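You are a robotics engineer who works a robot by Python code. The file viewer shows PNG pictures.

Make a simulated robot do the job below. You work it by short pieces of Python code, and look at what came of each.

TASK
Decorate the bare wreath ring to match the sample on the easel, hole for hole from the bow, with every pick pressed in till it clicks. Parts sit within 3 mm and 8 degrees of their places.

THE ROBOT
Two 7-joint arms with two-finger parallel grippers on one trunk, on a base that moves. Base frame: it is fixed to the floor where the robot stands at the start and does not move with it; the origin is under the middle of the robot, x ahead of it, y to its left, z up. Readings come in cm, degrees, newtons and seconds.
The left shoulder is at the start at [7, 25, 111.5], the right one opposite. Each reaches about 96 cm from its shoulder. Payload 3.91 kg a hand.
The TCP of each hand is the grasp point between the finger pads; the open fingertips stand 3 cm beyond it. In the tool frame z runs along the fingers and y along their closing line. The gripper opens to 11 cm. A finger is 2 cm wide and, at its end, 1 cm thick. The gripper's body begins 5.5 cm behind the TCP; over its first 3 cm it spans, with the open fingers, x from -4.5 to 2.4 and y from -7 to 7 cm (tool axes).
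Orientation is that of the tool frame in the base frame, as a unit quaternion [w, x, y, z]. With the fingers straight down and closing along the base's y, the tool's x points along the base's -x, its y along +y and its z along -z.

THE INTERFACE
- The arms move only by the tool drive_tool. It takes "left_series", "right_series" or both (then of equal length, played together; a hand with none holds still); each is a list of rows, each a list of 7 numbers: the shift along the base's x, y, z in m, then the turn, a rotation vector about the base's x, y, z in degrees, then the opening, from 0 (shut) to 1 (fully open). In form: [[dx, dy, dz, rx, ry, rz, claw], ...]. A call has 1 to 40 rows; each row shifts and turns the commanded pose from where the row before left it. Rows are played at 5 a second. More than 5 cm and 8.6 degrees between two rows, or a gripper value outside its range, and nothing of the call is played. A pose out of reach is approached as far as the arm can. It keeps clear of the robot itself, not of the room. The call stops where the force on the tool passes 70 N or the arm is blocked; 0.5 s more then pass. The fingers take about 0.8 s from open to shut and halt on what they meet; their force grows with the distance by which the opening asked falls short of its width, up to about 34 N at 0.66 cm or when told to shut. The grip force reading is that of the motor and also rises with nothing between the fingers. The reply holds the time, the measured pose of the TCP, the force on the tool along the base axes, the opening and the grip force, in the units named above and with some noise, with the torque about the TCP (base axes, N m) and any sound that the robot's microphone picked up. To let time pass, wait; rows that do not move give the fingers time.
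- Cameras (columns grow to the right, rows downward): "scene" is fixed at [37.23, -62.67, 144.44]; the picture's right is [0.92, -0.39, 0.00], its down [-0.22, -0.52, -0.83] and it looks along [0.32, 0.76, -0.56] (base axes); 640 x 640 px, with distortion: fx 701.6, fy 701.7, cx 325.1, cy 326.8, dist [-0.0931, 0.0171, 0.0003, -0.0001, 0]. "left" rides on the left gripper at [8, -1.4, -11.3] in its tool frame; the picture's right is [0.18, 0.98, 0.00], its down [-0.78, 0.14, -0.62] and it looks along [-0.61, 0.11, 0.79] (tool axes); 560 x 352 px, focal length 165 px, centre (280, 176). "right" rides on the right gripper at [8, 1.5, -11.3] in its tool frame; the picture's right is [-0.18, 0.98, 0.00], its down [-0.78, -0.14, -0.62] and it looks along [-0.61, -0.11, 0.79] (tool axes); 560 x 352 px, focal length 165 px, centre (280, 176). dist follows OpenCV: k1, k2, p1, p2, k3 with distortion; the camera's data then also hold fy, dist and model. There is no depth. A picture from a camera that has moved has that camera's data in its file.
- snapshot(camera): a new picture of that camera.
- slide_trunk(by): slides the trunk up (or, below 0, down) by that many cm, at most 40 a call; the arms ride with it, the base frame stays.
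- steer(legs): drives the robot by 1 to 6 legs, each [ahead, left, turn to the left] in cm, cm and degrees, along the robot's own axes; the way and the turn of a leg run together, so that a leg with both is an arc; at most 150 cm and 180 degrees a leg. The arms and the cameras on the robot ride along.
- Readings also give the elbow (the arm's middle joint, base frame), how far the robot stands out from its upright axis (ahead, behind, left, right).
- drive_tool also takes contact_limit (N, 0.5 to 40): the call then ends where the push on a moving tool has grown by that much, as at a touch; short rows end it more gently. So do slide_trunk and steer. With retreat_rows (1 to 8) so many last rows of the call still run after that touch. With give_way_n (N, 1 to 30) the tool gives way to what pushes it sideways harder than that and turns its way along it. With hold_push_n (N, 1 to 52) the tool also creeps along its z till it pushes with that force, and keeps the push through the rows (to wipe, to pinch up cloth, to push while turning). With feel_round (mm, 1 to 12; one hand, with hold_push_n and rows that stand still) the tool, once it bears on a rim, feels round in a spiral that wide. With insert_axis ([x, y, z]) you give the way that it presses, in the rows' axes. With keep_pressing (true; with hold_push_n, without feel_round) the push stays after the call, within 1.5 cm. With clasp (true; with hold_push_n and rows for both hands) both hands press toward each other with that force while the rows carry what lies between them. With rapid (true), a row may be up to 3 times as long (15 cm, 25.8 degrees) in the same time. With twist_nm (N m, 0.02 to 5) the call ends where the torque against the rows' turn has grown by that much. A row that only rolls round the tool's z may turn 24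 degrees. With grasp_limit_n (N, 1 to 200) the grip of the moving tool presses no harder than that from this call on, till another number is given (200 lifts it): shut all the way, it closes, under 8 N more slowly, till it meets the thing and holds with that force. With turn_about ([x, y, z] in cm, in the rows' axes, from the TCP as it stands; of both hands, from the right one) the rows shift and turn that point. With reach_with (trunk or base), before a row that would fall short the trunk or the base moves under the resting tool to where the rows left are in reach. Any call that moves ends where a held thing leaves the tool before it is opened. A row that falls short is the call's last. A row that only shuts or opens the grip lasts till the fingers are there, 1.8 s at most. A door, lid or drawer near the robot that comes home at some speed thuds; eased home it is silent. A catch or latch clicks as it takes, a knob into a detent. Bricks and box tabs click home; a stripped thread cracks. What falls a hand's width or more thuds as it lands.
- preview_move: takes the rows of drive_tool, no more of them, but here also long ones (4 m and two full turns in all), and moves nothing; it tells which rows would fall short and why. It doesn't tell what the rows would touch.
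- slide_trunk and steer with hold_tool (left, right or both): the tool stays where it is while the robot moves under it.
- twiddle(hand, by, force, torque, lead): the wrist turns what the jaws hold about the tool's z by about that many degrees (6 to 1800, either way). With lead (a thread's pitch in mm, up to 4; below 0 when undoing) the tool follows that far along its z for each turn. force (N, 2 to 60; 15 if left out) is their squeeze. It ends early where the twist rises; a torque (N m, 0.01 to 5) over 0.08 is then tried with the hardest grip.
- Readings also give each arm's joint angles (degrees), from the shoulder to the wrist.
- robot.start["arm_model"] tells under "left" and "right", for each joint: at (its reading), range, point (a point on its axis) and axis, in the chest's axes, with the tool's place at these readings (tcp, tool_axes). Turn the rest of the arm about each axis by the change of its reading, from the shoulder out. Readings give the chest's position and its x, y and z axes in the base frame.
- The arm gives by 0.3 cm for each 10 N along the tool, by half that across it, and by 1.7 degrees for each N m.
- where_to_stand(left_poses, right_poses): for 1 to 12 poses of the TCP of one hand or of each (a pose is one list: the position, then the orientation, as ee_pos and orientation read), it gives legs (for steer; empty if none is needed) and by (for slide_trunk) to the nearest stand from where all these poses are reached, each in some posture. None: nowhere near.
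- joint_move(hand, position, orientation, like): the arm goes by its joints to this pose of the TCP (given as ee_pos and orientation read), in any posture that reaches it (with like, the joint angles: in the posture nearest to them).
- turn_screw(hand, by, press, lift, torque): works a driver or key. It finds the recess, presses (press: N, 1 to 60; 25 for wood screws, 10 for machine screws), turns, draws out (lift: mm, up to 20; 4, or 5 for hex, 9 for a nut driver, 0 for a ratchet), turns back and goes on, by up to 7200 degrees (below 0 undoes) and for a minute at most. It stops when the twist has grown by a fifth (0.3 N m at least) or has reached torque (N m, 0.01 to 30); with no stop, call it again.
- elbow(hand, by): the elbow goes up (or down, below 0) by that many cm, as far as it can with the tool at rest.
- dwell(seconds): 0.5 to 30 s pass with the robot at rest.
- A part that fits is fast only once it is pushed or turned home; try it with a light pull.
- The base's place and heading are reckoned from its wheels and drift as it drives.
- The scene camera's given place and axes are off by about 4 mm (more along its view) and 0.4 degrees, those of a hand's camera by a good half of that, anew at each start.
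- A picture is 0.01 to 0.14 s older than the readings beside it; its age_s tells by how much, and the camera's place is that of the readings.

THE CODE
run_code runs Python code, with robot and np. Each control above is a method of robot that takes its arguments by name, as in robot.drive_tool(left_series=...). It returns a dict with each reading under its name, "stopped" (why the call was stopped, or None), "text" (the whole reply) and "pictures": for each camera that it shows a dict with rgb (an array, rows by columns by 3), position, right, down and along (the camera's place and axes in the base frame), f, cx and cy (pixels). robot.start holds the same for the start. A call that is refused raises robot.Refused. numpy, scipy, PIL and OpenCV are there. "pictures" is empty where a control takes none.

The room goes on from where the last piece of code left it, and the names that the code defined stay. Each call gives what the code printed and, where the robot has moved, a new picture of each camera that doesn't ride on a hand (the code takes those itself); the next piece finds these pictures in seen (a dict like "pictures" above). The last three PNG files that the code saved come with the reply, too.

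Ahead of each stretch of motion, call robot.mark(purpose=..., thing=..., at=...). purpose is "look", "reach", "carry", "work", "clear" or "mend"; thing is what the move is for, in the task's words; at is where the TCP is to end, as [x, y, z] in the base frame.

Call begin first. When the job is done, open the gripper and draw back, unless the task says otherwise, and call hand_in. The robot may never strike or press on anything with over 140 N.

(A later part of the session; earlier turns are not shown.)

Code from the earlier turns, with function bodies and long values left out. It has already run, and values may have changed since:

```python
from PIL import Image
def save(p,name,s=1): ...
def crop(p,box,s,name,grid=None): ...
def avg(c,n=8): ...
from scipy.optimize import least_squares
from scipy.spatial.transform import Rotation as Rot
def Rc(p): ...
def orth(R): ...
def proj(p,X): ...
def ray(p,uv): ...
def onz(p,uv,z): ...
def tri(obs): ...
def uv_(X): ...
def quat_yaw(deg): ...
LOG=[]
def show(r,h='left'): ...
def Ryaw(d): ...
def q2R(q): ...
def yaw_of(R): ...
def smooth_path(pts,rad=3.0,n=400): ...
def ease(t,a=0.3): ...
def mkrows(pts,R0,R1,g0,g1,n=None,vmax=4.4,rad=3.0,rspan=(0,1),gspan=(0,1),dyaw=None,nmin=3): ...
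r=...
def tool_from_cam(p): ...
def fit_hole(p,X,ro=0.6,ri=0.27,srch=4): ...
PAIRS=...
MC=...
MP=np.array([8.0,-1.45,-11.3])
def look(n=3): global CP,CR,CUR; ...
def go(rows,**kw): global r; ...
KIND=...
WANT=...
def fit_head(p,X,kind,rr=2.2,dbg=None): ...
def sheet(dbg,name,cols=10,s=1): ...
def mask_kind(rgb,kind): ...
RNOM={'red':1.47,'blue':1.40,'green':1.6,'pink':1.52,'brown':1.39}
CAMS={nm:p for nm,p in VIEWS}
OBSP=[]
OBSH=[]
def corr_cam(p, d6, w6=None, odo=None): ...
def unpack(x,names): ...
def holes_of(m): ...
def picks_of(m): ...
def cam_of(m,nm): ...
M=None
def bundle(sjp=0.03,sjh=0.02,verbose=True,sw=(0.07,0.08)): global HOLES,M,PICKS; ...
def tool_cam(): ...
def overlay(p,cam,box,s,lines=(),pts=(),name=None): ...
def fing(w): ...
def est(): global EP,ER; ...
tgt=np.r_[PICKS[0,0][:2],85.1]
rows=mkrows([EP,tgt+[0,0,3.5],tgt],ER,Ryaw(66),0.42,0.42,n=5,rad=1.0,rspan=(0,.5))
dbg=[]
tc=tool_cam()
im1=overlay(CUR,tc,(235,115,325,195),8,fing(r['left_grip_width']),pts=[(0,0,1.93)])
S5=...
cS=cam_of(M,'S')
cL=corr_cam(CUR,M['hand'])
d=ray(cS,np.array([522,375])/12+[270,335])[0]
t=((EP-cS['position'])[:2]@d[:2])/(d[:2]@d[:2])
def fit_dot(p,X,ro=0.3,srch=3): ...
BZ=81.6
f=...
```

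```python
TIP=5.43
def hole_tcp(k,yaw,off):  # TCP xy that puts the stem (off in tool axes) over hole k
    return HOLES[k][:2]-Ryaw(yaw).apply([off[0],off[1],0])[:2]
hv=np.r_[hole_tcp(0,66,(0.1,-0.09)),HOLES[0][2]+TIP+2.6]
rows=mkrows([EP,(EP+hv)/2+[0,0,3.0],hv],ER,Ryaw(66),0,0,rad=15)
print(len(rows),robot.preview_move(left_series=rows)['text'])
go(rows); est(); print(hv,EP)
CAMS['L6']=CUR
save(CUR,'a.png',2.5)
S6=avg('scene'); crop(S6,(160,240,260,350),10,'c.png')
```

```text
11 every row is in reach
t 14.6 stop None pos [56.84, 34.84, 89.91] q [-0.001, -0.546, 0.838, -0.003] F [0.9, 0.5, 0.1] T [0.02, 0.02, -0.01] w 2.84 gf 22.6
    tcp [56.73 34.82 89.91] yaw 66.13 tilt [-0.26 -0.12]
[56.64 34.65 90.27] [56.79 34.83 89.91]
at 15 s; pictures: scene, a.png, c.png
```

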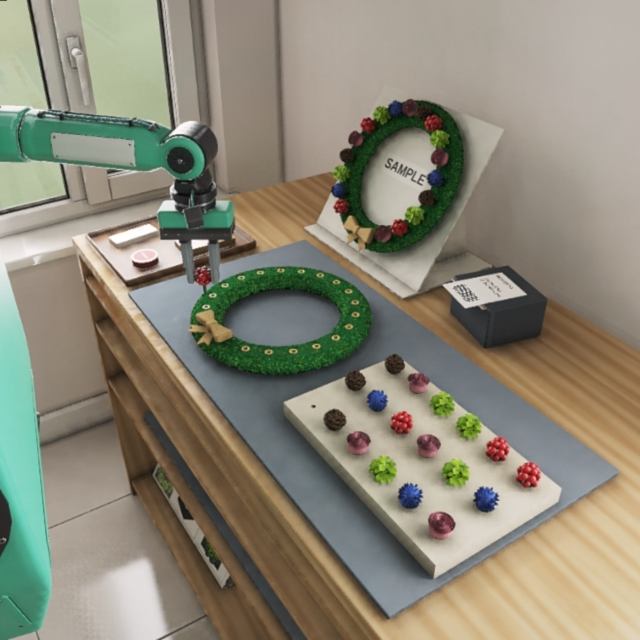

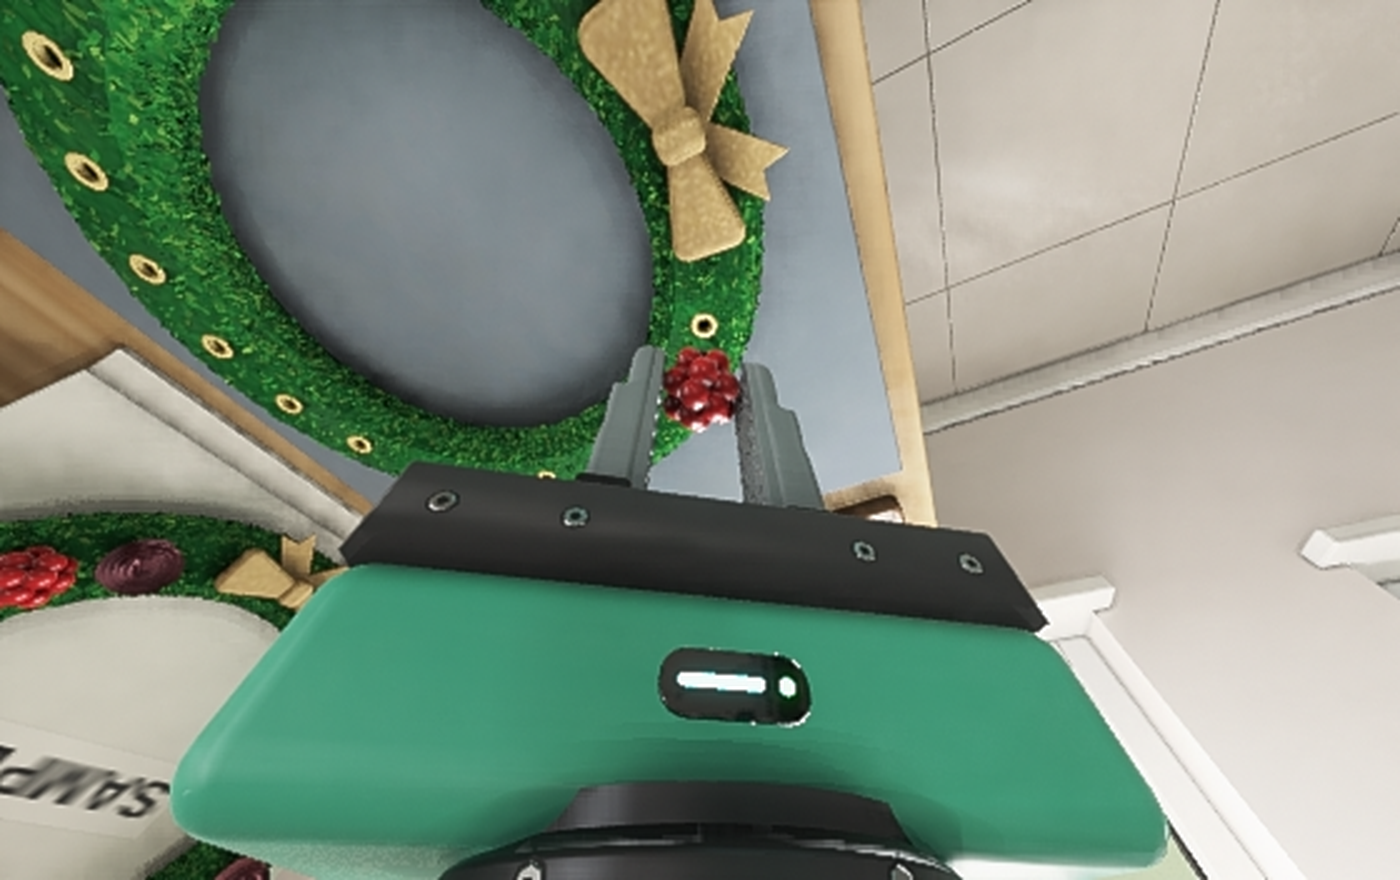

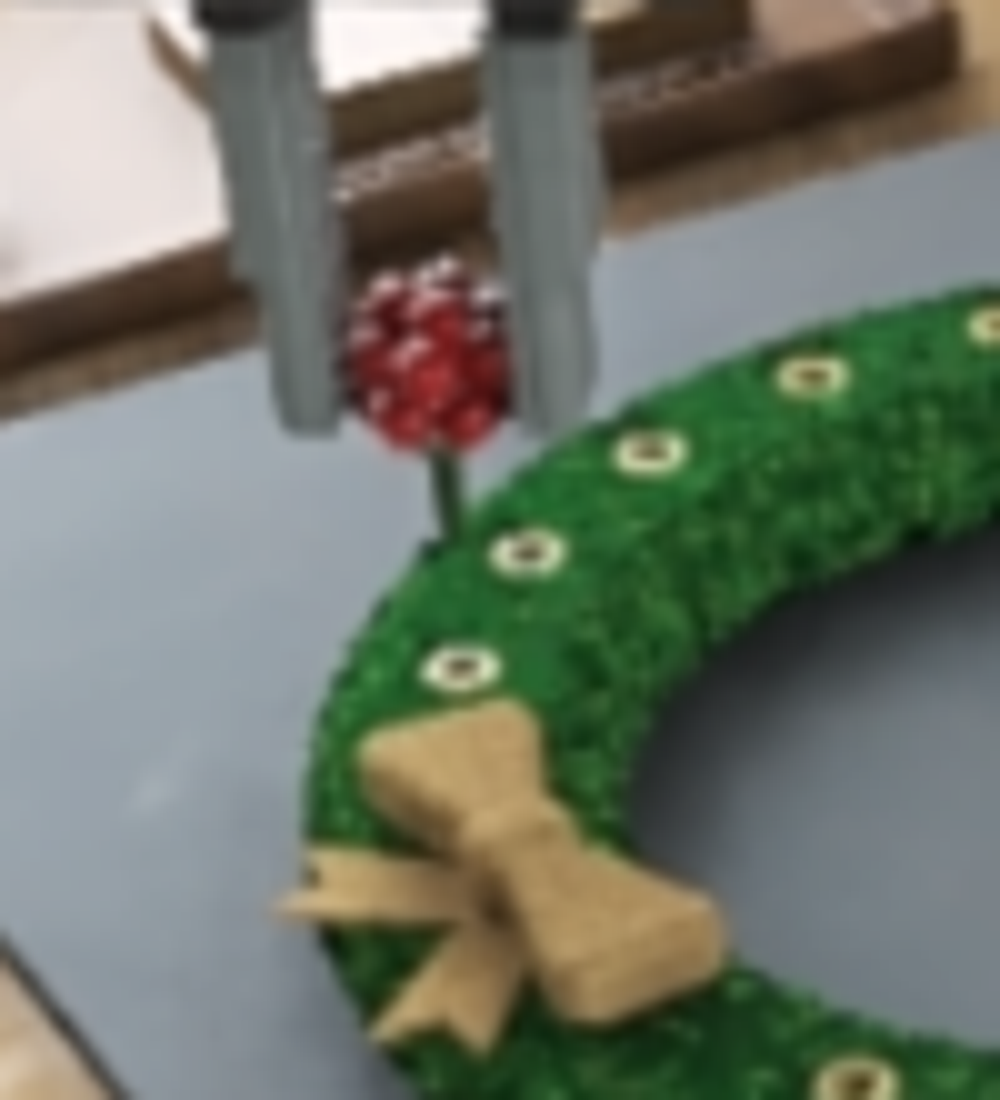

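```python
READ={}
def link(nm):
    for p,t,q in PAIRS:
        if np.allclose(p['position'],CAMS[nm]['position']): READ[nm]=(t,q2R(q))
for nm in CAMS:
    if nm[0]=='L': link(nm)
print(list(READ))
OBSD=[]   # board dots
def add_view(nm,p,heads=True,skip=(),hmin=0.86):
    CAMS[nm]=p
    if nm[0]=='L': link(nm)
    c=corr_cam(p,M['scene'] if nm[0]=='S' else M['hand']); nh=np_=nd=0
    for k in range(18):
        if k in FILLED: continue
        f=fit_hole(c,HOLES[k],ro=0.6,ri=0.3,srch=3)
        if f and f[1]>hmin and np.linalg.norm(f[0]-proj(c,HOLES[k])[0])<4: OBSH.append((nm,k,f[0])); nh+=1
    for k in PICKS:
        if k in skip: continue
        if k in TAKEN:
            f=fit_dot(c,np.r_[PICKS[k][:2],BZ])
            if f and f[1]>0.93: OBSD.append((nm,k,f[0])); nd+=1
        elif heads:
            f=fit_head(c,PICKS[k],KIND[k])
            if f and abs(f[1]-RNOM[KIND[k]])<0.08 and np.linalg.norm(f[0]-proj(c,PICKS[k])[0])<4: OBSP.append((nm,k,f[0])); np_+=1
    print(nm,'holes',nh,'heads',np_,'dots',nd)
FILLED=set(); TAKEN=set()
add_view('L4',CAMS['L4']); TAKEN.add((0,0)); add_view('L5',CAMS['L5']); add_view('L6',CAMS['L6']); add_view('S6',S6,heads=False,hmin=0.75)
HELD=[np.array([280.17,155.35])]
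def unpack(x,names):
    m={}; i=0
    for n,s in [('hand',6),('scene',6),('odo',3),('ring',6),('grid',5),('zk',6),('w',6*len(names))]:
        m[n]=x[i:i+s]; i+=s
    m['jp']=np.zeros(36); m['jh']=np.zeros(36)
    m['w']=dict(zip(names,m['w'].reshape(-1,6))); return m
M['zk']=np.r_[M['zk'][:5],81.65]
def bundle(verbose=True,sw=(0.07,0.1)):
    global M,HOLES,PICKS,BZ,tc
    names=[n for n in CAMS if n[0]!='S']
    x0=np.r_[np.concatenate([M[n] for n in ['hand','scene','odo','ring','grid','zk']]),np.concatenate([M['w'].get(n,np.zeros(6)) for n in names])]
    by=lambda O:{n:[(k,uv) for a,k,uv in O if a==n] for n in CAMS}
    byH,byP,byD=by(OBSH),by(OBSP),by(OBSD)
    w0={}
    for n in names:
        T,Rt=tool_from_cam(CAMS[n]); w0[n]=np.r_[(READ[n][0]-T)/2,(READ[n][1]*Rt.inv()).as_rotvec(degrees=True)/2] if n in READ else np.zeros(6)
    def res(x,rep=False):
        m=unpack(x,names); Hs=holes_of(m); Ps=picks_of(m); out=[]
        for n in CAMS:
            c=cam_of(m,n)
            if rep: print(n,end=' ')
            if byH[n]:
                e=proj(c,Hs[[k for k,_ in byH[n]]])-np.array([u for _,u in byH[n]]); out.append(e.ravel()/0.12)
                if rep: print('holes',len(e),np.sqrt((e**2).mean(0)),end='  ')
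            if byD[n]:
                e=proj(c,np.array([np.r_[Ps[k][:2],m['zk'][5]] for k,_ in byD[n]]))-np.array([u for _,u in byD[n]]); out.append(e.ravel()/0.12)
                if rep: print('dots',len(e),np.sqrt((e**2).mean(0)),end='  ')
            if byP[n]:
                X=np.array([Ps[k] for k,_ in byP[n]]); e=proj(c,X)-np.array([u for _,u in byP[n]])
                dep=(X-c['position'])@c['along']; sg=np.hypot(0.12,0.035*c['f']/dep*np.linalg.norm(X-c['position'],axis=1)/dep*np.array([2 if KIND[k]=='pink' else 1 for k,_ in byP[n]]))
                out.append((e/sg[:,None]).ravel())
                if rep: print('picks',len(e),np.sqrt((e**2).mean(0)),'norm',np.sqrt(((e/sg[:,None])**2).mean()).round(2),end='')
            if rep: print(' dw',m['w'][n]-w0[n] if n in w0 else '')
        d6=m['hand']; Rm=(Rot.from_rotvec(d6[3:],degrees=True).as_matrix()@MC.T).T
        t_={'position':MP+d6[:3],'right':Rm[0],'down':Rm[1],'along':Rm[2],'f':CUR['f'],'cx':280.,'cy':176.}
        out.append(np.array([onz(t_,np.mean(HELD,0),1.93)[0,1]/0.04]))
        out+= [m['hand']/[.2,.2,.2,.25,.25,.25],m['scene']/[.8,.8,.5,.5,.5,.8],m['odo']/[1,1,1]]
        out+=[(m['w'][n]-w0[n])/([sw[0]]*3+[sw[1]]*3) for n in names]
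        return np.concatenate(out)
    s=least_squares(res,x0,loss='soft_l1',f_scale=2.0,x_scale='jac',max_nfev=15)
    M=unpack(s.x,names); HOLES=holes_of(M); PICKS=picks_of(M); BZ=M['zk'][5]; tc=tool_cam()
    cov=np.linalg.inv(s.jac.T@s.jac); SD=unpack(np.sqrt(np.diag(cov)),names)
    if verbose: res(s.x,True)
    with np.printoptions(precision=3):
        for n in ['hand','scene','ring','grid','zk']: print(n,M[n],'+-',SD[n])
    print('cost',s.cost,len(s.fun))
bundle()
def pose_of(nm):
    T,Rt=tool_from_cam(CAMS[nm]); w=M['w'][nm]; return T+w[:3],Rot.from_rotvec(w[3:],degrees=True)*Rt
T4,R4=pose_of('L4'); off=R4.inv().apply(PICKS[0,0]-T4); print('head in tool',off)
T6,R6=pose_of('L6'); tip=T6+R6.apply(off+[0,0,3.5]); print('tcp',T6,'tip',tip,'hole',HOLES[0],'d',HOLES[0]-tip)
overlay(S6,cam_of(M,'S'),(160,240,260,350),10,[[tip,tip+[0,0,3.5]]],[HOLES[0],tip],name='c.png')
overlay(CUR,cam_of(M,'L6'),(235,105,325,185),12,[[tip,tip-[0,0,2.3]]],[HOLES[0],tip,tip+[0,0,3.5]],name='a.png')
```

```text
['L0', 'L1', 'L2', 'L3', 'L4', 'L5', 'L6']
L4 holes 0 heads 5 dots 0
L5 holes 0 heads 8 dots 1
L6 holes 6 heads 0 dots 0
S6 holes 12 heads 0 dots 1
L0 holes 18 [0.06 0.05]  picks 13 [0.24 0.14] norm 0.8 dw [-0.03 -0.02 -0.06  0.08  0.01 -0.01]
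L1 holes 15 [0.03 0.03]  picks 12 [0.24 0.15] norm 0.6 dw [-0.02 -0.04 -0.04 -0.05  0.    0.  ]
L2 holes 9 [0.1  0.21]  picks 11 [0.3  0.21] norm 0.53 dw [ 0.    0.06  0.04 -0.02 -0.01 -0.04]
L3 holes 2 [0.03 0.22]  picks 8 [0.22 0.15] norm 0.41 dw [ 0.01 -0.04  0.06  0.04 -0.02  0.05]
S holes 13 [0.05 0.07]  picks 17 [0.24 0.3 ] norm 0.74 dw 
L4 picks 5 [0.39 0.36] norm 0.55 dw [ 0.07  0.    0.1   0.   -0.   -0.01]
L5 dots 1 [0.04 0.02]  picks 8 [0.21 0.14] norm 0.4 dw [-0.01  0.02 -0.02 -0.    0.01  0.01]
L6 holes 6 [0.05 0.04]   dw [ 0.02 -0.12 -0.03 -0.02 -0.01 -0.03]
S6 holes 12 [0.08 0.08]  dots 1 [0.12 0.01]   dw 
hand [-0.095 -0.008  0.04   0.118 -0.163  0.033] +- [0.078 0.054 0.187 0.067 0.069 0.133]
scene [ 0.158 -0.995  0.409 -0.024  0.114  0.128] +- [0.195 0.175 0.212 0.037 0.039 0.13 ]
ring [68.075 29.518 82.226 12.466 10.523 17.14 ] +- [0.085 0.097 0.205 0.029 0.13  0.006]
grid [73.289 -6.807 10.391  6.982  5.279] +- [0.071 0.072 0.135 0.019 0.013]
zk [83.062 83.177 82.99  83.255 83.073 81.642] +- [0.206 0.206 0.206 0.208 0.206 0.207]
cost 63.36783292332289 360
head in tool [-0.01 -0.04  2.05]
tcp [56.81 34.71 89.88] tip [56.86 34.68 84.32] hole [56.67 34.55 82.23] d [-0.2  -0.13 -2.1 ]
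at 15 s; pictures: c.png, a.png
```

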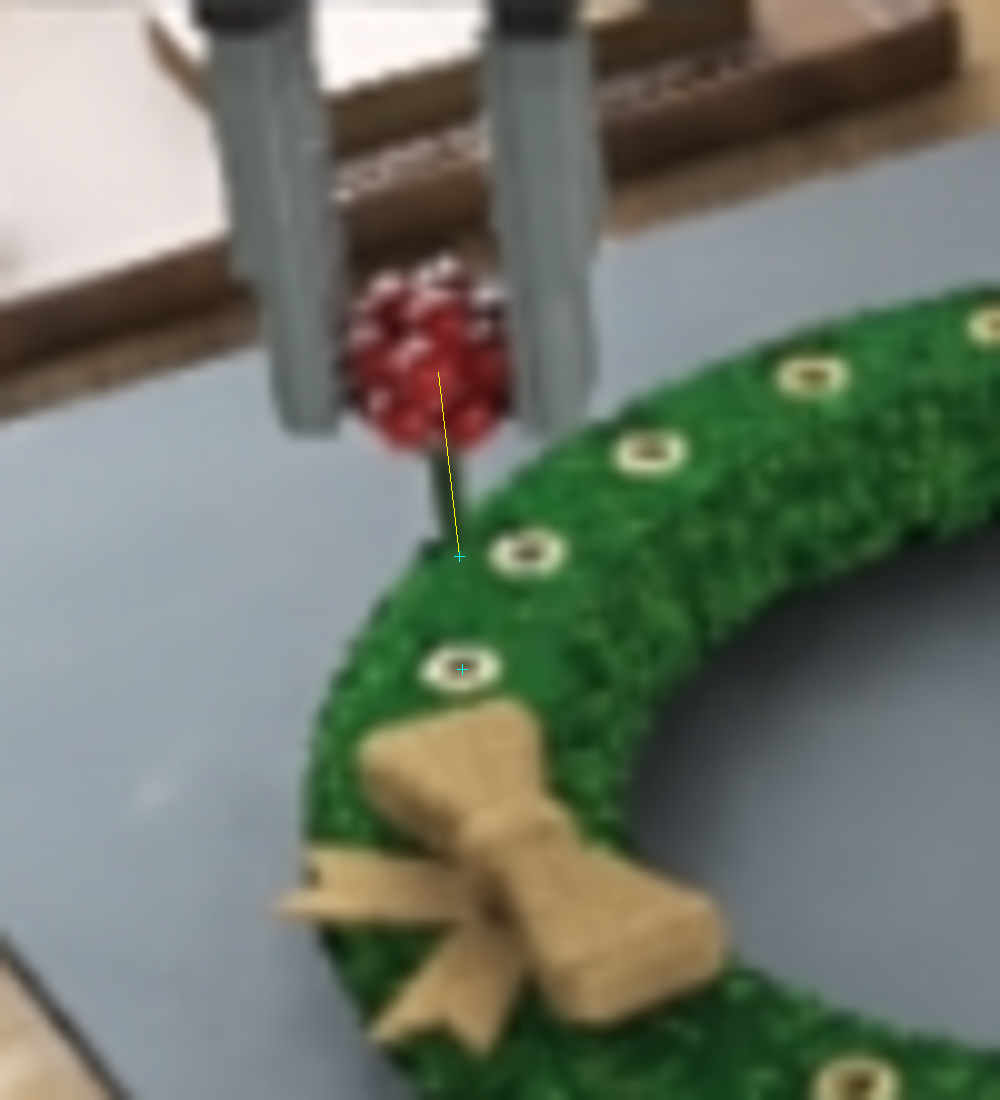

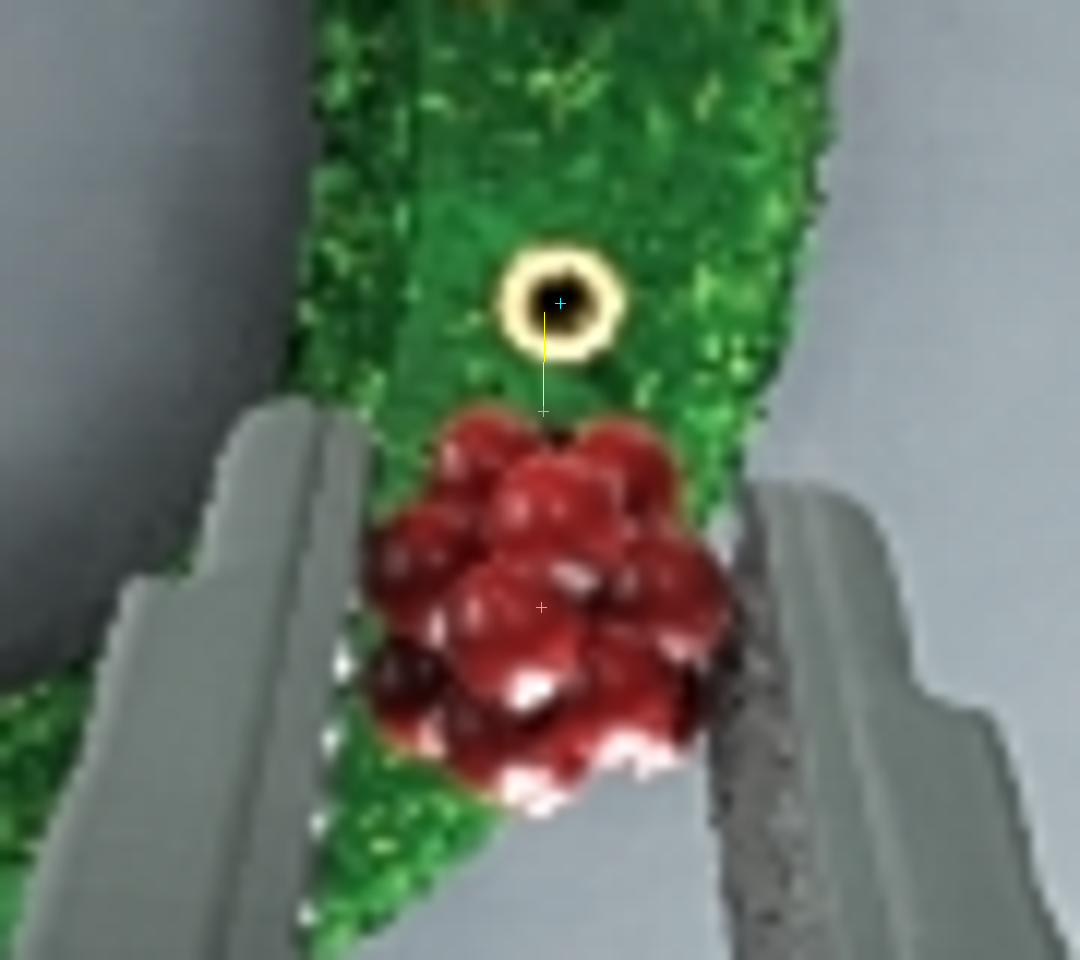

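```python
print(T4)
robot.mark(purpose='work',thing='red berry pick',at=[56.7,34.6,85.7])
rows=[[-0.0007,-0.0007,-0.005,0,0,0,0],[-0.00067,-0.00066,-0.005,0,0,0,0]]+[[0,0,-0.005,0,0,0,0]]*3+[[0,0,-0.004,0,0,0,0]]*3+[[0,0,-0.002,0,0,0,0]]*3
go(rows,contact_limit=6); est(); print(r['text'])
overlay(CUR,tc,(215,95,345,195),9,pts=[off,off+[0,0,3.5]],name='a.png')
crop(avg('scene'),(160,240,260,350),10,'c.png')
```

```text
[64.    4.91 85.12]
t 17.2 stop None pos [56.58, 34.68, 85.78] q [0.0, -0.546, 0.838, -0.002] F [0.2, 1.4, 0.7] T [0.08, -0.06, 0.05] w 2.84 gf 22.5
    tcp [56.84 34.49 85.75] yaw 66.07 tilt [-0.17 -0.3 ]
t: 17.2
left_ee_pos: [56.58, 34.68, 85.78]
left_orientation: [0.0, -0.546, 0.838, -0.002]
left_contact_force: [0.2, 1.4, 0.7]
left_wrist_torque: [0.08, -0.06, 0.05]
left_grip_width: 2.84
left_gripper_force: 22.5
left_joint angles: [80.6, 92.0, -91.6, 123.1, 84.2, -80.3, 98.4]
left_elbow: [24.58, 52.57, 111.09]
right_ee_pos: [48.79, -59.82, 98.8]
right_orientation: [-0.001, 0.006, 1.0, 0.0]
right_contact_force: [0.7, 0.4, 0.3]
right_wrist_torque: [0.0, 0.05, -0.02]
right_grip_width: 10.97
right_gripper_force: 0.0
right_joint angles: [86.4, 101.5, -74.1, 132.6, -81.1, 98.5, -148.1]
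right_elbow: [16.61, -77.13, 112.25]
left joints allow a turn about the tool's z of: [270.0, -70.0]
trunk travel left (down, up): [-54.5, 39.5]
robot x, y, heading: [15.91, -12.33, -0.8]
stands out: [46.0, 29.0, 72.2, 72.0]
chest position: [16.38, -12.47, 111.11]
chest axes: [[0.9999, -0.011, -0.0016], [0.011, 0.9999, -0.0001], [0.0017, 0.0001, 1.0]]
at 17 s; pictures: scene, a.png, c.png
```

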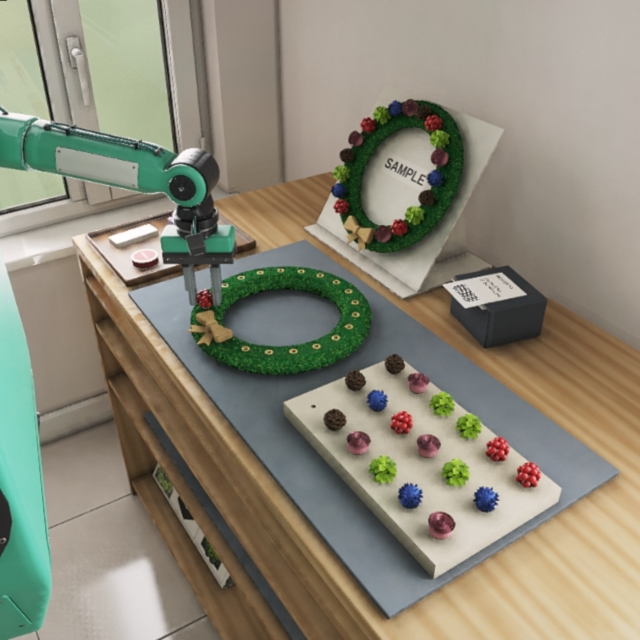

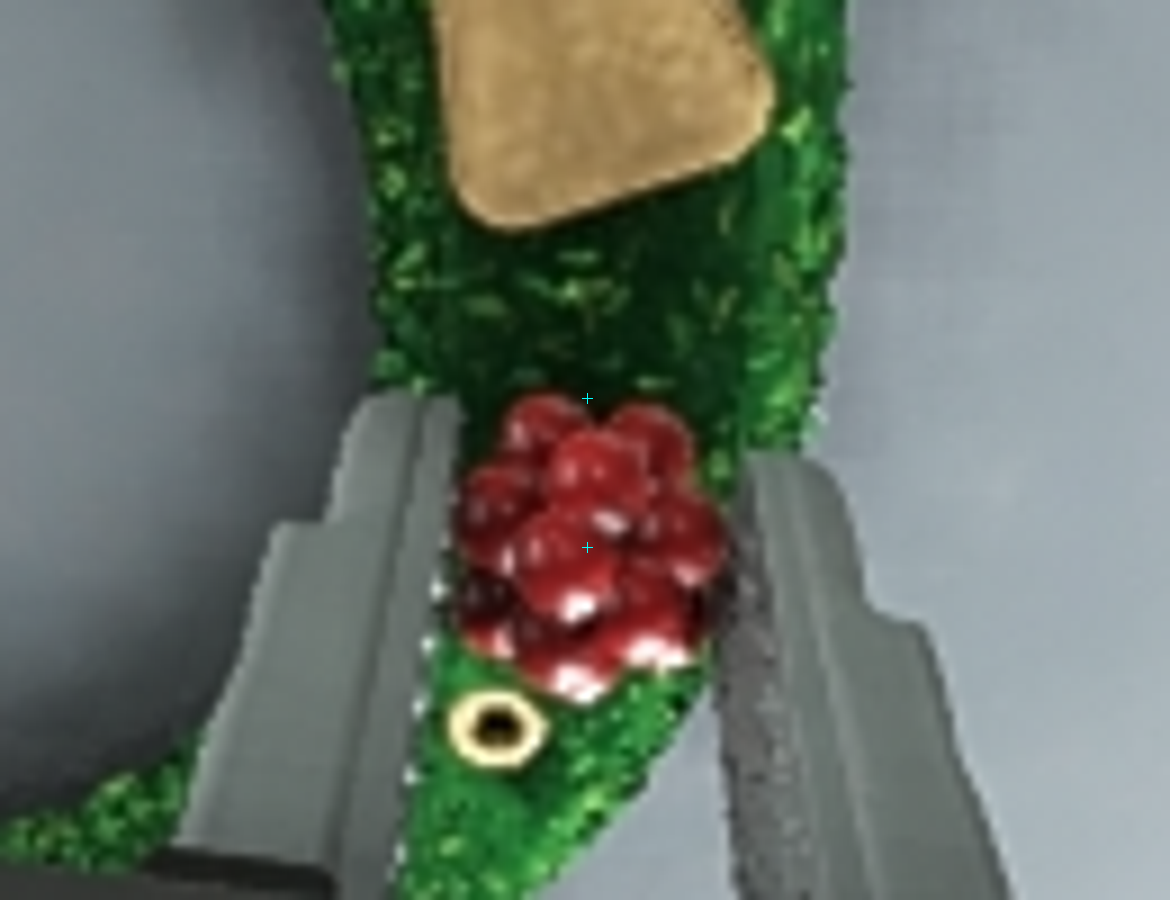

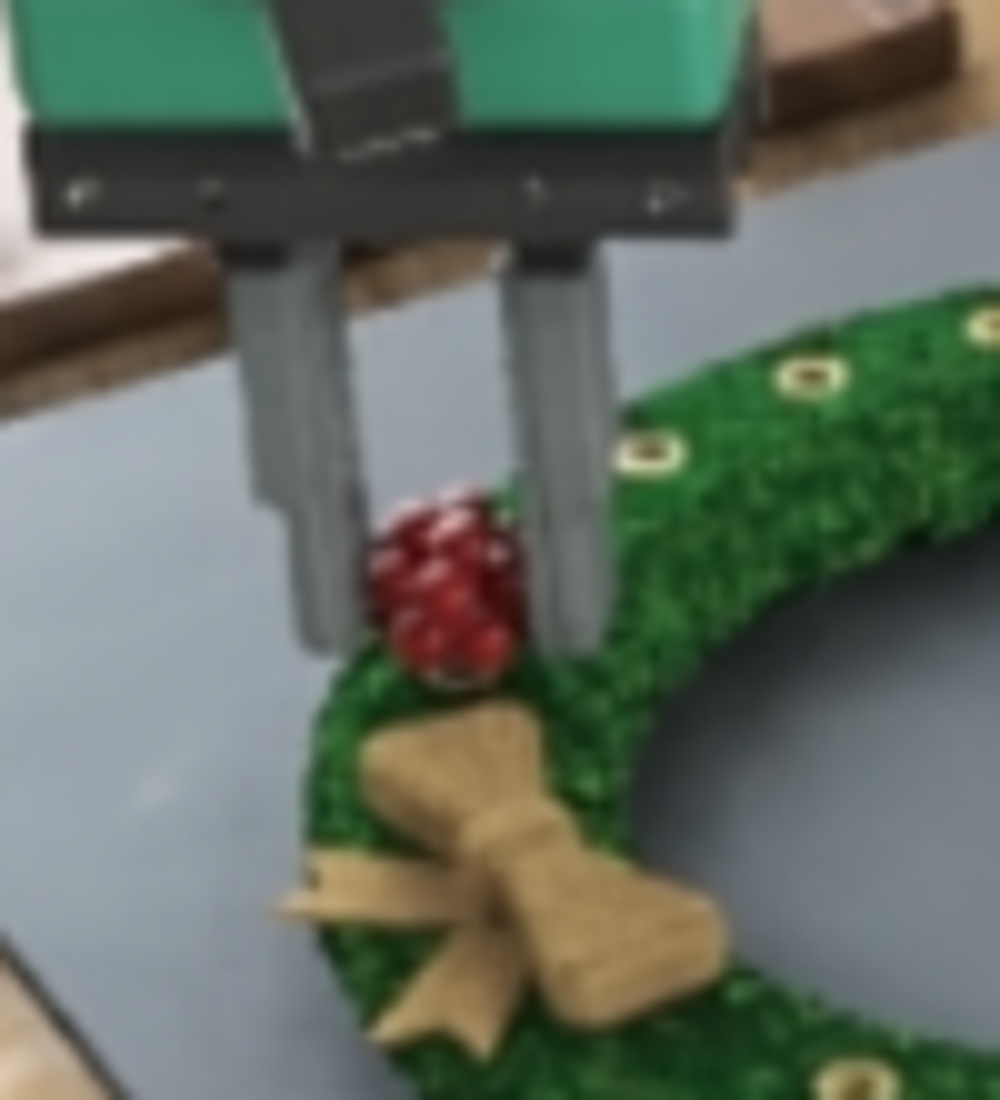

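```python
go([[0,0,-0.001,0,0,0,0]]*5,contact_limit=14); est(); print(r['text'][-400:])
f=fit_head(corr_cam(CUR,M['hand']),EP-[0,0,2.05],'red'); print(f)
overlay(CUR,tc,(215,95,345,195),9,pts=[off,off+[0,0,3.5]],name='a.png')
```

```text
t 18.5 stop None pos [56.63, 34.55, 85.71] q [0.0, -0.546, 0.838, -0.003] F [-1.1, 1.0, 8.7] T [0.03, 0.01, -0.02] w 2.84 gf 22.5
    ['heard: snap']
    tcp [56.63 34.5  85.53] yaw 66.22 tilt [-0.21 -0.23]
 -74.2, 132.6, -81.1, 98.5, -148.1]
right_elbow: [16.61, -77.13, 112.25]
left joints allow a turn about the tool's z of: [270.0, -70.0]
trunk travel left (down, up): [-54.5, 39.5]
robot x, y, heading: [15.91, -12.33, -0.8]
stands out: [46.0, 29.0, 72.1, 72.0]
chest position: [16.31, -12.66, 111.03]
chest axes: [[0.9999, -0.0109, -0.001], [0.0109, 0.9999, 0.0007], [0.001, -0.0007, 1.0]]
heard: snap
(array([280.3 , 154.91]), np.float64(1.4984943313522854))
at 19 s; pictures: scene, a.png
```

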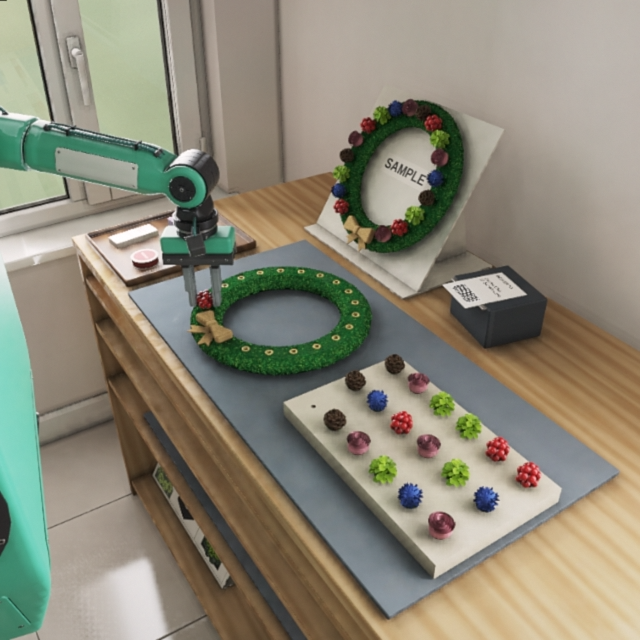

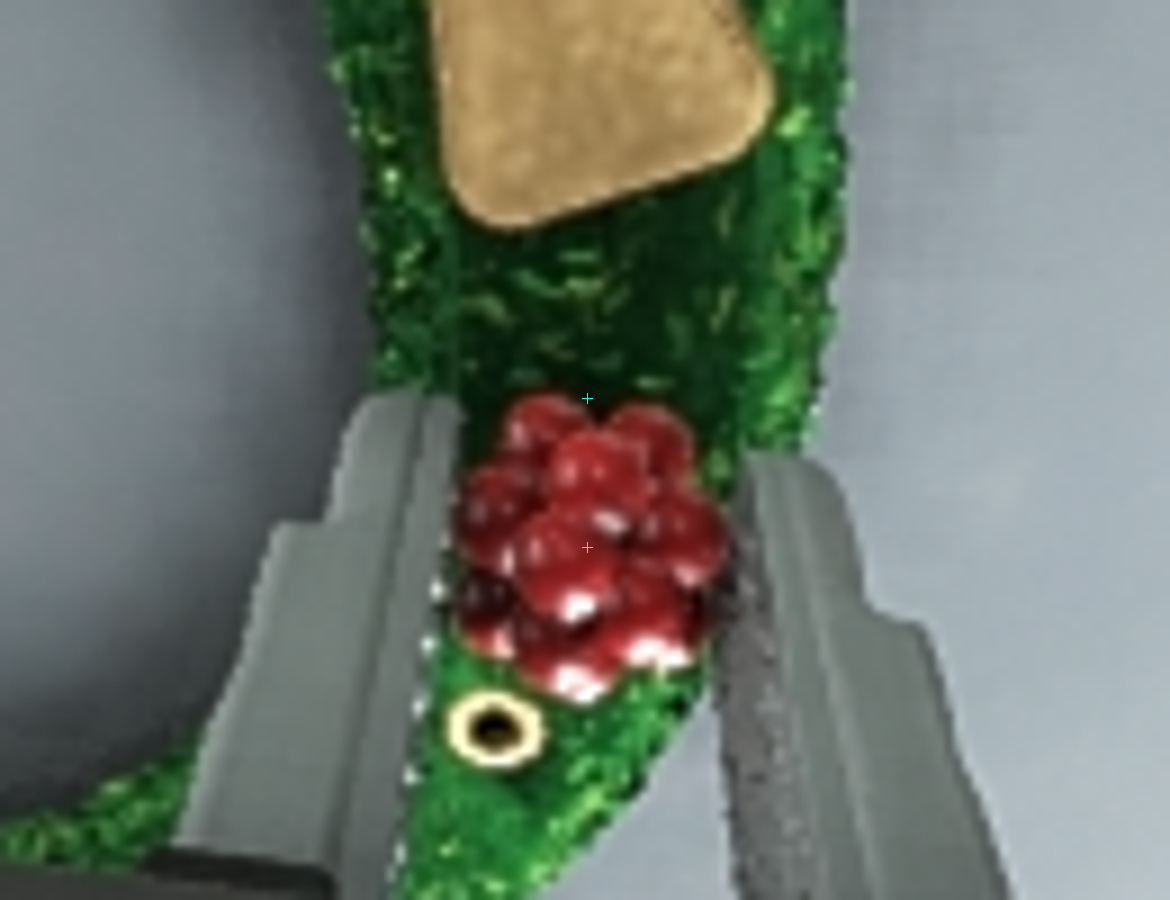

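```python
B4=CUR
go([[0,0,0.0015,0,0,0,0]]*3+[[0,0,0.001,0,0,0,0]]+[[0,0,0,0,0,0,0]]*3); est()
for p in (B4,CUR):
    c=corr_cam(p,M['hand']); print([ (k,np.round(f[0],2)) for k in (1,7,8,9,10,11) for f in [fit_hole(c,HOLES[k],ri=0.3)] if f and f[1]>0.8])
S7=avg('scene'); cs=corr_cam(S7,M['scene'])
print([(k,np.round(f[0]-proj(cs,HOLES[k])[0],2)) for k in (2,3,5,9,12,14,16,17) for f in [fit_hole(cs,HOLES[k],ri=0.3)] if f])
```

```text
t 20.0 stop None pos [56.63, 34.59, 85.72] q [0.0, -0.546, 0.838, -0.003] F [0.7, -1.0, -1.3] T [0.01, -0.06, -0.02] w 2.84 gf 22.6
    tcp [56.63 34.54 85.53] yaw 66.16 tilt [-0.27 -0.21]
[(1, array([269.98, 176.03])), (7, array([122.41, 199.23]))]
[(1, array([269.99, 176.04])), (7, array([122.4, 199.3]))]
[(2, array([-0.63,  0.24])), (3, array([-0.22,  0.04])), (5, array([-0.39, -0.12])), (9, array([0.02, 0.13])), (12, array([ 0.02, -0.03])), (14, array([-0.  ,  0.15])), (16, array([0.17, 0.21])), (17, array([0.13, 0.15]))]
at 20 s; pictures: scene
```

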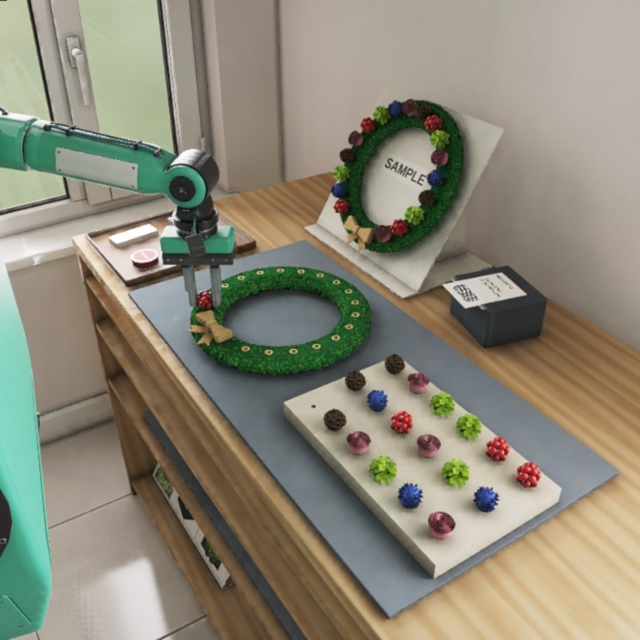

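```python
FILLED.add(0)
OPEN=0.38
ASSIGN={1:(1,1),2:(0,3),3:(0,1),4:(0,2),5:(1,2),6:(2,2),7:(0,4),8:(2,1),9:(1,0),17:(0,5),16:(2,5),15:(2,3),14:(2,0),13:(1,5),12:(1,3),11:(1,4),10:(2,4)}
assert all(KIND[v]==WANT[k] for k,v in ASSIGN.items()) and len(set(ASSIGN.values()))==17
NAME={'red':'red berry pick','blue':'blue pick','green':'green leaf pick','pink':'pink rose pick','brown':'brown cone pick'}
def yaw_for(k):
    a=10.52-17.14*(k-8.5)-90
    if k>=10: a+=180
    return float(np.clip(a,-80,68))
HOLES0=HOLES.copy(); RC0=M['ring'][:2].copy(); RING=np.zeros(3)
def ring_holes(d):
    Z=Rot.from_euler('z',d[2],degrees=True); c=np.r_[RC0,0]
    return Z.apply(HOLES0-c)+c+[d[0],d[1],0]
SREF={}
cs=corr_cam(S6,M['scene'])
def track_ring(p):
    global HOLES,RING
    cs=corr_cam(p,M['scene']); ob=[]
    for k in range(18):
        if k in FILLED: continue
        f=fit_hole(cs,HOLES[k],ri=0.3,srch=3)
        if f and f[1]>0.8: ob.append((k,f[0]))
    if ob:
        ks=[k for k,_ in ob]; uv=np.array([u for _,u in ob])
        s=least_squares(lambda d:np.r_[((proj(cs,ring_holes(d)[ks])-uv)/0.12).ravel(),(d-RING)/[.1,.1,.4]],RING,loss='soft_l1')
        RING=s.x; HOLES=ring_holes(RING)
    return len(ob)
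def localize(what,skip=()):
    # tool pose relative to the board or the ring, from the hand picture with the readings as prior
    T0,R0=tool_from_cam(CUR); w0=np.r_[(np.array(r['left_ee_pos'])-T0)/2,(q2R(r['left_orientation'])*R0.inv()).as_rotvec(degrees=True)/2]
    c=corr_cam(CUR,M['hand'],w0); ob=[]
    if what=='ring':
        for k in range(18):
            if k in FILLED: continue
            f=fit_hole(c,HOLES[k],ri=0.3,srch=4)
            if f and f[1]>0.86: ob.append((k,HOLES[k],f[0],0.15))
    else:
        for k in PICKS:
            if k in skip: continue
            if k in TAKEN:
                X=np.r_[PICKS[k][:2],BZ]; f=fit_dot(c,X)
                if f and f[1]>0.93: ob.append((k,X,f[0],0.15))
            else:
                X=PICKS[k]; f=fit_head(c,X,KIND[k])
                if f and abs(f[1]-RNOM[KIND[k]])<0.09:
                    dep=(X-c['position'])@c['along']
                    ob.append((k,X,f[0],np.hypot(.12,0.04*c['f']*np.linalg.norm(X-c['position'])/dep**2*(2 if KIND[k]=='pink' else 1))))
    ob=[o for o in ob if np.linalg.norm(o[2]-proj(c,o[1])[0])<(6 if o[3]<0.4 else 12)]
    w=w0
    if ob:
        X=np.array([o[1] for o in ob]); uv=np.array([o[2] for o in ob]); sg=np.array([o[3] for o in ob])[:,None]
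        s=least_squares(lambda w:np.r_[((proj(corr_cam(CUR,M['hand'],w),X)-uv)/sg).ravel(),(w-w0)/[.15,.15,.07,.1,.1,.25]],w0,loss='soft_l1',f_scale=1.5)
        w=s.x; e=s.fun[:-6]
        print('    loc',what,[o[0] for o in ob],'dw',w-w0,'chi %.2f'%np.sqrt((e**2).mean()))
    else: print('    loc',what,'no features')
    return T0+w[:3],Rot.from_rotvec(w[3:],degrees=True)*R0,[o[0] for o in ob]
def clearance(rows,P,R_,held,skip=()):
    obs=[PICKS[k] for k in PICKS if k not in TAKEN and k not in skip]+[HOLES[k]+[0,0,1.5] for k in FILLED]
    obs=np.array(obs); best=99; P=P.copy()
    for row in rows:
        for i in range(6):
            P=P+np.array(row[:3])*100/6; R_=Rot.from_rotvec(np.array(row[3:6])/6,degrees=True)*R_
            w=1.45 if held else row[6]*5.5
            pts=[(x,s*(w+t),z) for x in(-1,0,1) for s in(1,-1) for t in(0,1) for z in(3,2,1)]+([(0,0,5.5),(0,0,4.5)] if held else [])
            Q=P+R_.apply(pts); best=min(best,np.linalg.norm(Q[:,None]-obs[None],axis=2).min()-1.5)
    return best
def quiet_go(rows,**kw):
    global r
    r=robot.drive_tool(left_series=rows,**kw); LOG.append(r['text']); look(); est()
    PAIRS.append((CUR,np.array(r['left_ee_pos']),r['left_orientation']))
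    extra=[l for l in r['text'].split('\n') if not l.startswith(('left_','right_','t:','trunk travel','robot x','stands out','chest ','right joints','left joints'))]
    print('  t',r['t'],'tcp',EP,'yaw %.1f'%yaw_of(ER),'F',r['left_contact_force'],'w',r['left_grip_width'],'q7',r['left_joint angles'][6],r['stopped'] or '',extra or '')
    return r
def check_reach(rows):
    t=robot.preview_move(left_series=rows)['text']
    if 'every row is in reach' not in t: raise RuntimeError(t)
LASTK=0
def reach(k):
    pk=ASSIGN[k]; yaw=yaw_for(k); X=PICKS[pk]; print('== hole',k,WANT[k],'pick',pk,'yaw',round(yaw))
    hv=np.r_[X[:2],89.6]
    rows=[[0,0,0,0,0,0,OPEN]]+mkrows([EP,np.r_[EP[:2],92.0],np.r_[X[:2],92.0],hv],ER,Ryaw(yaw),OPEN,OPEN,rad=[3.2,6],rspan=(0.25,0.92))
    cl=clearance(rows,EP,ER,False); print('  rows',len(rows),'clear %.2f'%cl); assert cl>0.3
    check_reach(rows)
    robot.mark(purpose='clear',thing=NAME[WANT[LASTK]],at=np.round(EP+[0,0,4],1).tolist())
    quiet_go(rows[:1])
    robot.mark(purpose='reach',thing=NAME[WANT[k]],at=[*np.round(X[:2],1).tolist(),85.1])
    quiet_go(rows[1:]); assert not r['stopped']
    n=track_ring(avg('scene',3)); print('  ring shift',RING,n)
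def grasp(k):
    global TIPT,ZOFF
    pk=ASSIGN[k]; yaw=yaw_for(k); X=PICKS[pk]
    T,R_,ob=localize('board'); assert ob
    tgt=np.r_[X[:2],85.1]; print('  corr',tgt-T); assert np.linalg.norm((tgt-T)[:2])<0.7
    rows=mkrows([T,tgt+[0,0,2.8],tgt],R_,Ryaw(yaw),OPEN,OPEN,n=4,rad=1.0,rspan=(0,.5))
    cl=clearance(rows,T,R_,False); assert cl>0.2,cl
    quiet_go(rows+[[0,0,0,0,0,0,0]]); assert not r['stopped'] and 2.3<r['left_grip_width']<3.3
    T,R_,ob=localize('board',skip=[pk])
    TIPT=R_.inv().apply(np.r_[X[:2],BZ-2.05]-T); ZOFF=T[2]-BZ
    f=fit_head(tc|{'rgb':CUR['rgb']},np.array([0,0,T[2]-X[2]]),KIND[pk])
    print('  tip in tool',TIPT,'head seen',onz(tc,f[0],T[2]-X[2])[0] if f else None,'ZOFF %.2f'%ZOFF)
    TAKEN.add(pk); return T,R_
reach(1); save(CUR,'a.png',2)
T,R_,ob=localize('board'); print(PICKS[ASSIGN[1]]-T)
```

```text
== hole 1 blue pick (1, 1) yaw 49
  rows 15 clear 0.56
  t 20.6 tcp [56.58 34.68 85.75] yaw 66.1 F [-0.2, 0.3, -0.6] w 4.2 q7 98.1  
  t 24.5 tcp [71.86  1.24 89.65] yaw 48.6 F [0.5, 0.8, 0.0] w 4.2 q7 117.6  
  ring shift [-0.03 -0.03  0.1 ] 6
    loc board [(0, 0), (0, 1), (0, 2), (1, 1), (1, 2), (1, 3), (2, 2), (2, 3), (2, 4)] dw [ 0.04  0.02  0.02 -0.01 -0.02 -0.02] chi 0.57
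[-0.03 -0.29 -6.49]
at 25 s; pictures: scene, a.png
```

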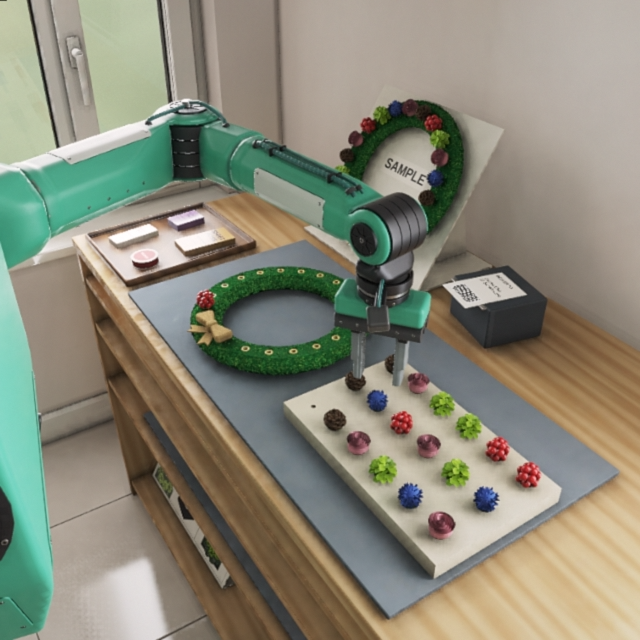

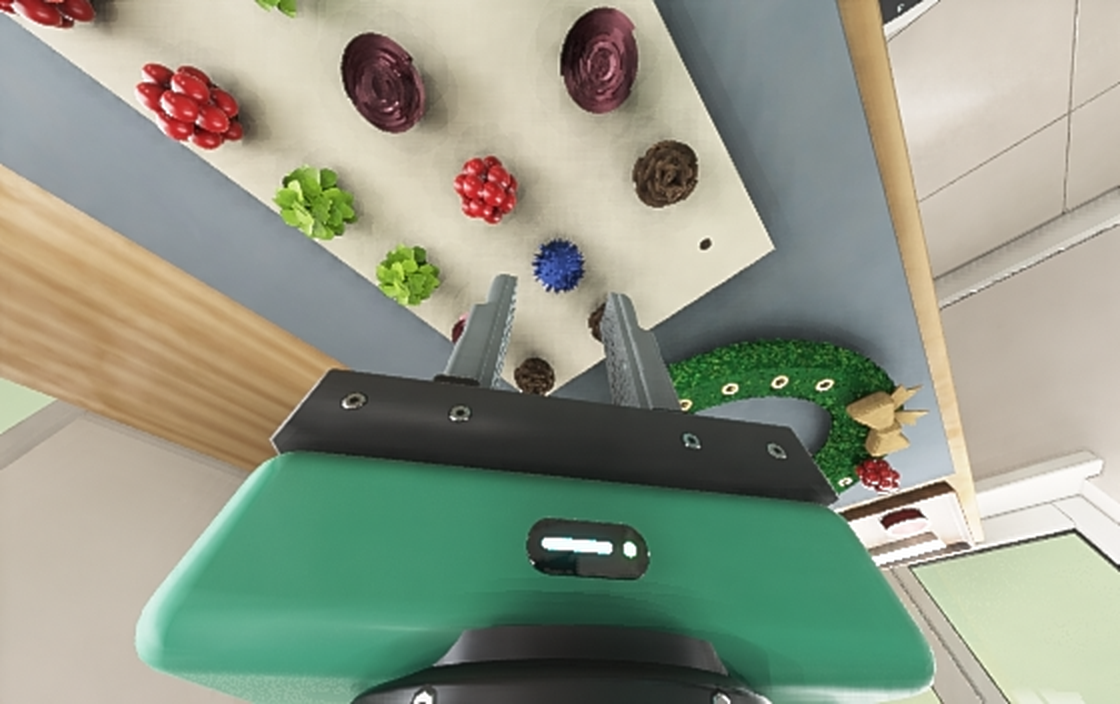

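```python
def carry(k,T,R_):
    yaw=yaw_for(k); R1=Ryaw(yaw)
    hv=HOLES[k]+[0,0,2.6]-R1.apply(TIPT)
    rows=mkrows([T,np.r_[T[:2],93.2],np.r_[hv[:2],93.2],hv],R_,R1,0,0,rad=[3.2,5],rspan=(.3,.8))
    cl=clearance(rows,T,R_,True); print('  rows',len(rows),'clear %.2f'%cl); assert cl>0.5
    check_reach(rows)
    robot.mark(purpose='carry',thing=NAME[WANT[k]],at=np.round(hv-[0,0,4.6],1).tolist())
    quiet_go(rows); assert not r['stopped'] and r['left_grip_width']>2.3
    print('  hover err',EP-hv)
def aim(k):
    n=track_ring(avg('scene',3))
    T,R_,ob=localize('ring')
    tip=T+R_.apply(TIPT); d=HOLES[k]-tip
    c=corr_cam(CUR,M['hand'],np.r_[T-CP,(R_*CR.inv()).as_rotvec(degrees=True)])
    f=fit_head(tc|{'rgb':CUR['rgb']},np.array([0,0,ZOFF+BZ-PICKS[ASSIGN[k]][2]]),WANT[k])
    print('  ring',RING,n,'to hole',d,'head seen',onz(tc,f[0],ZOFF+BZ-PICKS[ASSIGN[k]][2])[0] if f else None)
    im=overlay(CUR,c,(245,110,315,180),7,[[tip,tip+[0,0,d[2]]]],[HOLES[k],tip,tip+[0,0,3.5]])
    S=avg('scene',3); u=proj(cam_of(M,'S'),tip)[0].astype(int)
    im2=overlay(S,cam_of(M,'S'),(u[0]-35,u[1]-40,u[0]+35,u[1]+30),7,[],[HOLES[k],tip,tip+[0,0,3.5]])
    return T,R_,d,ob,np.hstack([np.array(im),np.array(im2)])
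T,R_=grasp(1); G1=CUR
carry(1,T,R_)
T,R_,d,ob,im=aim(1); Image.fromarray(im).resize((1470,735),Image.BICUBIC).save('a.png')
```

```text
loc board [(0, 0), (0, 1), (0, 2), (1, 1), (1, 2), (1, 3), (2, 2), (2, 3), (2, 4)] dw [ 0.04  0.02  0.02 -0.01 -0.02 -0.02] chi 0.57
  corr [-0.03 -0.29 -4.57]
  t 27.1 tcp [71.88  0.82 85.13] yaw 49.1 F [0.1, 0.0, -0.5] w 2.85 q7 118.3  
    loc board [(0, 0), (0, 1), (1, 2), (1, 3), (2, 2), (2, 3), (2, 4)] dw [ 0.05  0.04  0.07 -0.02 -0.04 -0.01] chi 0.50
  tip in tool [-0.05  0.14  5.62] head seen [-0.04  0.04  2.03] ZOFF 3.57
  rows 16 clear 1.22
  t 31.4 tcp [58.59 37.3  90.46] yaw 49.1 F [-0.3, 0.5, -1.3] w 2.85 q7 76.3  
  hover err [-0.11 -0.21  0.01]
    loc ring [1, 9, 10, 11, 12, 13] dw [ 0.06 -0.14 -0.04 -0.02  0.04  0.09] chi 0.25
  ring [-0.02 -0.03  0.1 ] 9 to hole [ 0.04  0.35 -2.57] head seen [-0.05 -0.03  2.03]
at 31 s; pictures: scene, a.png
```

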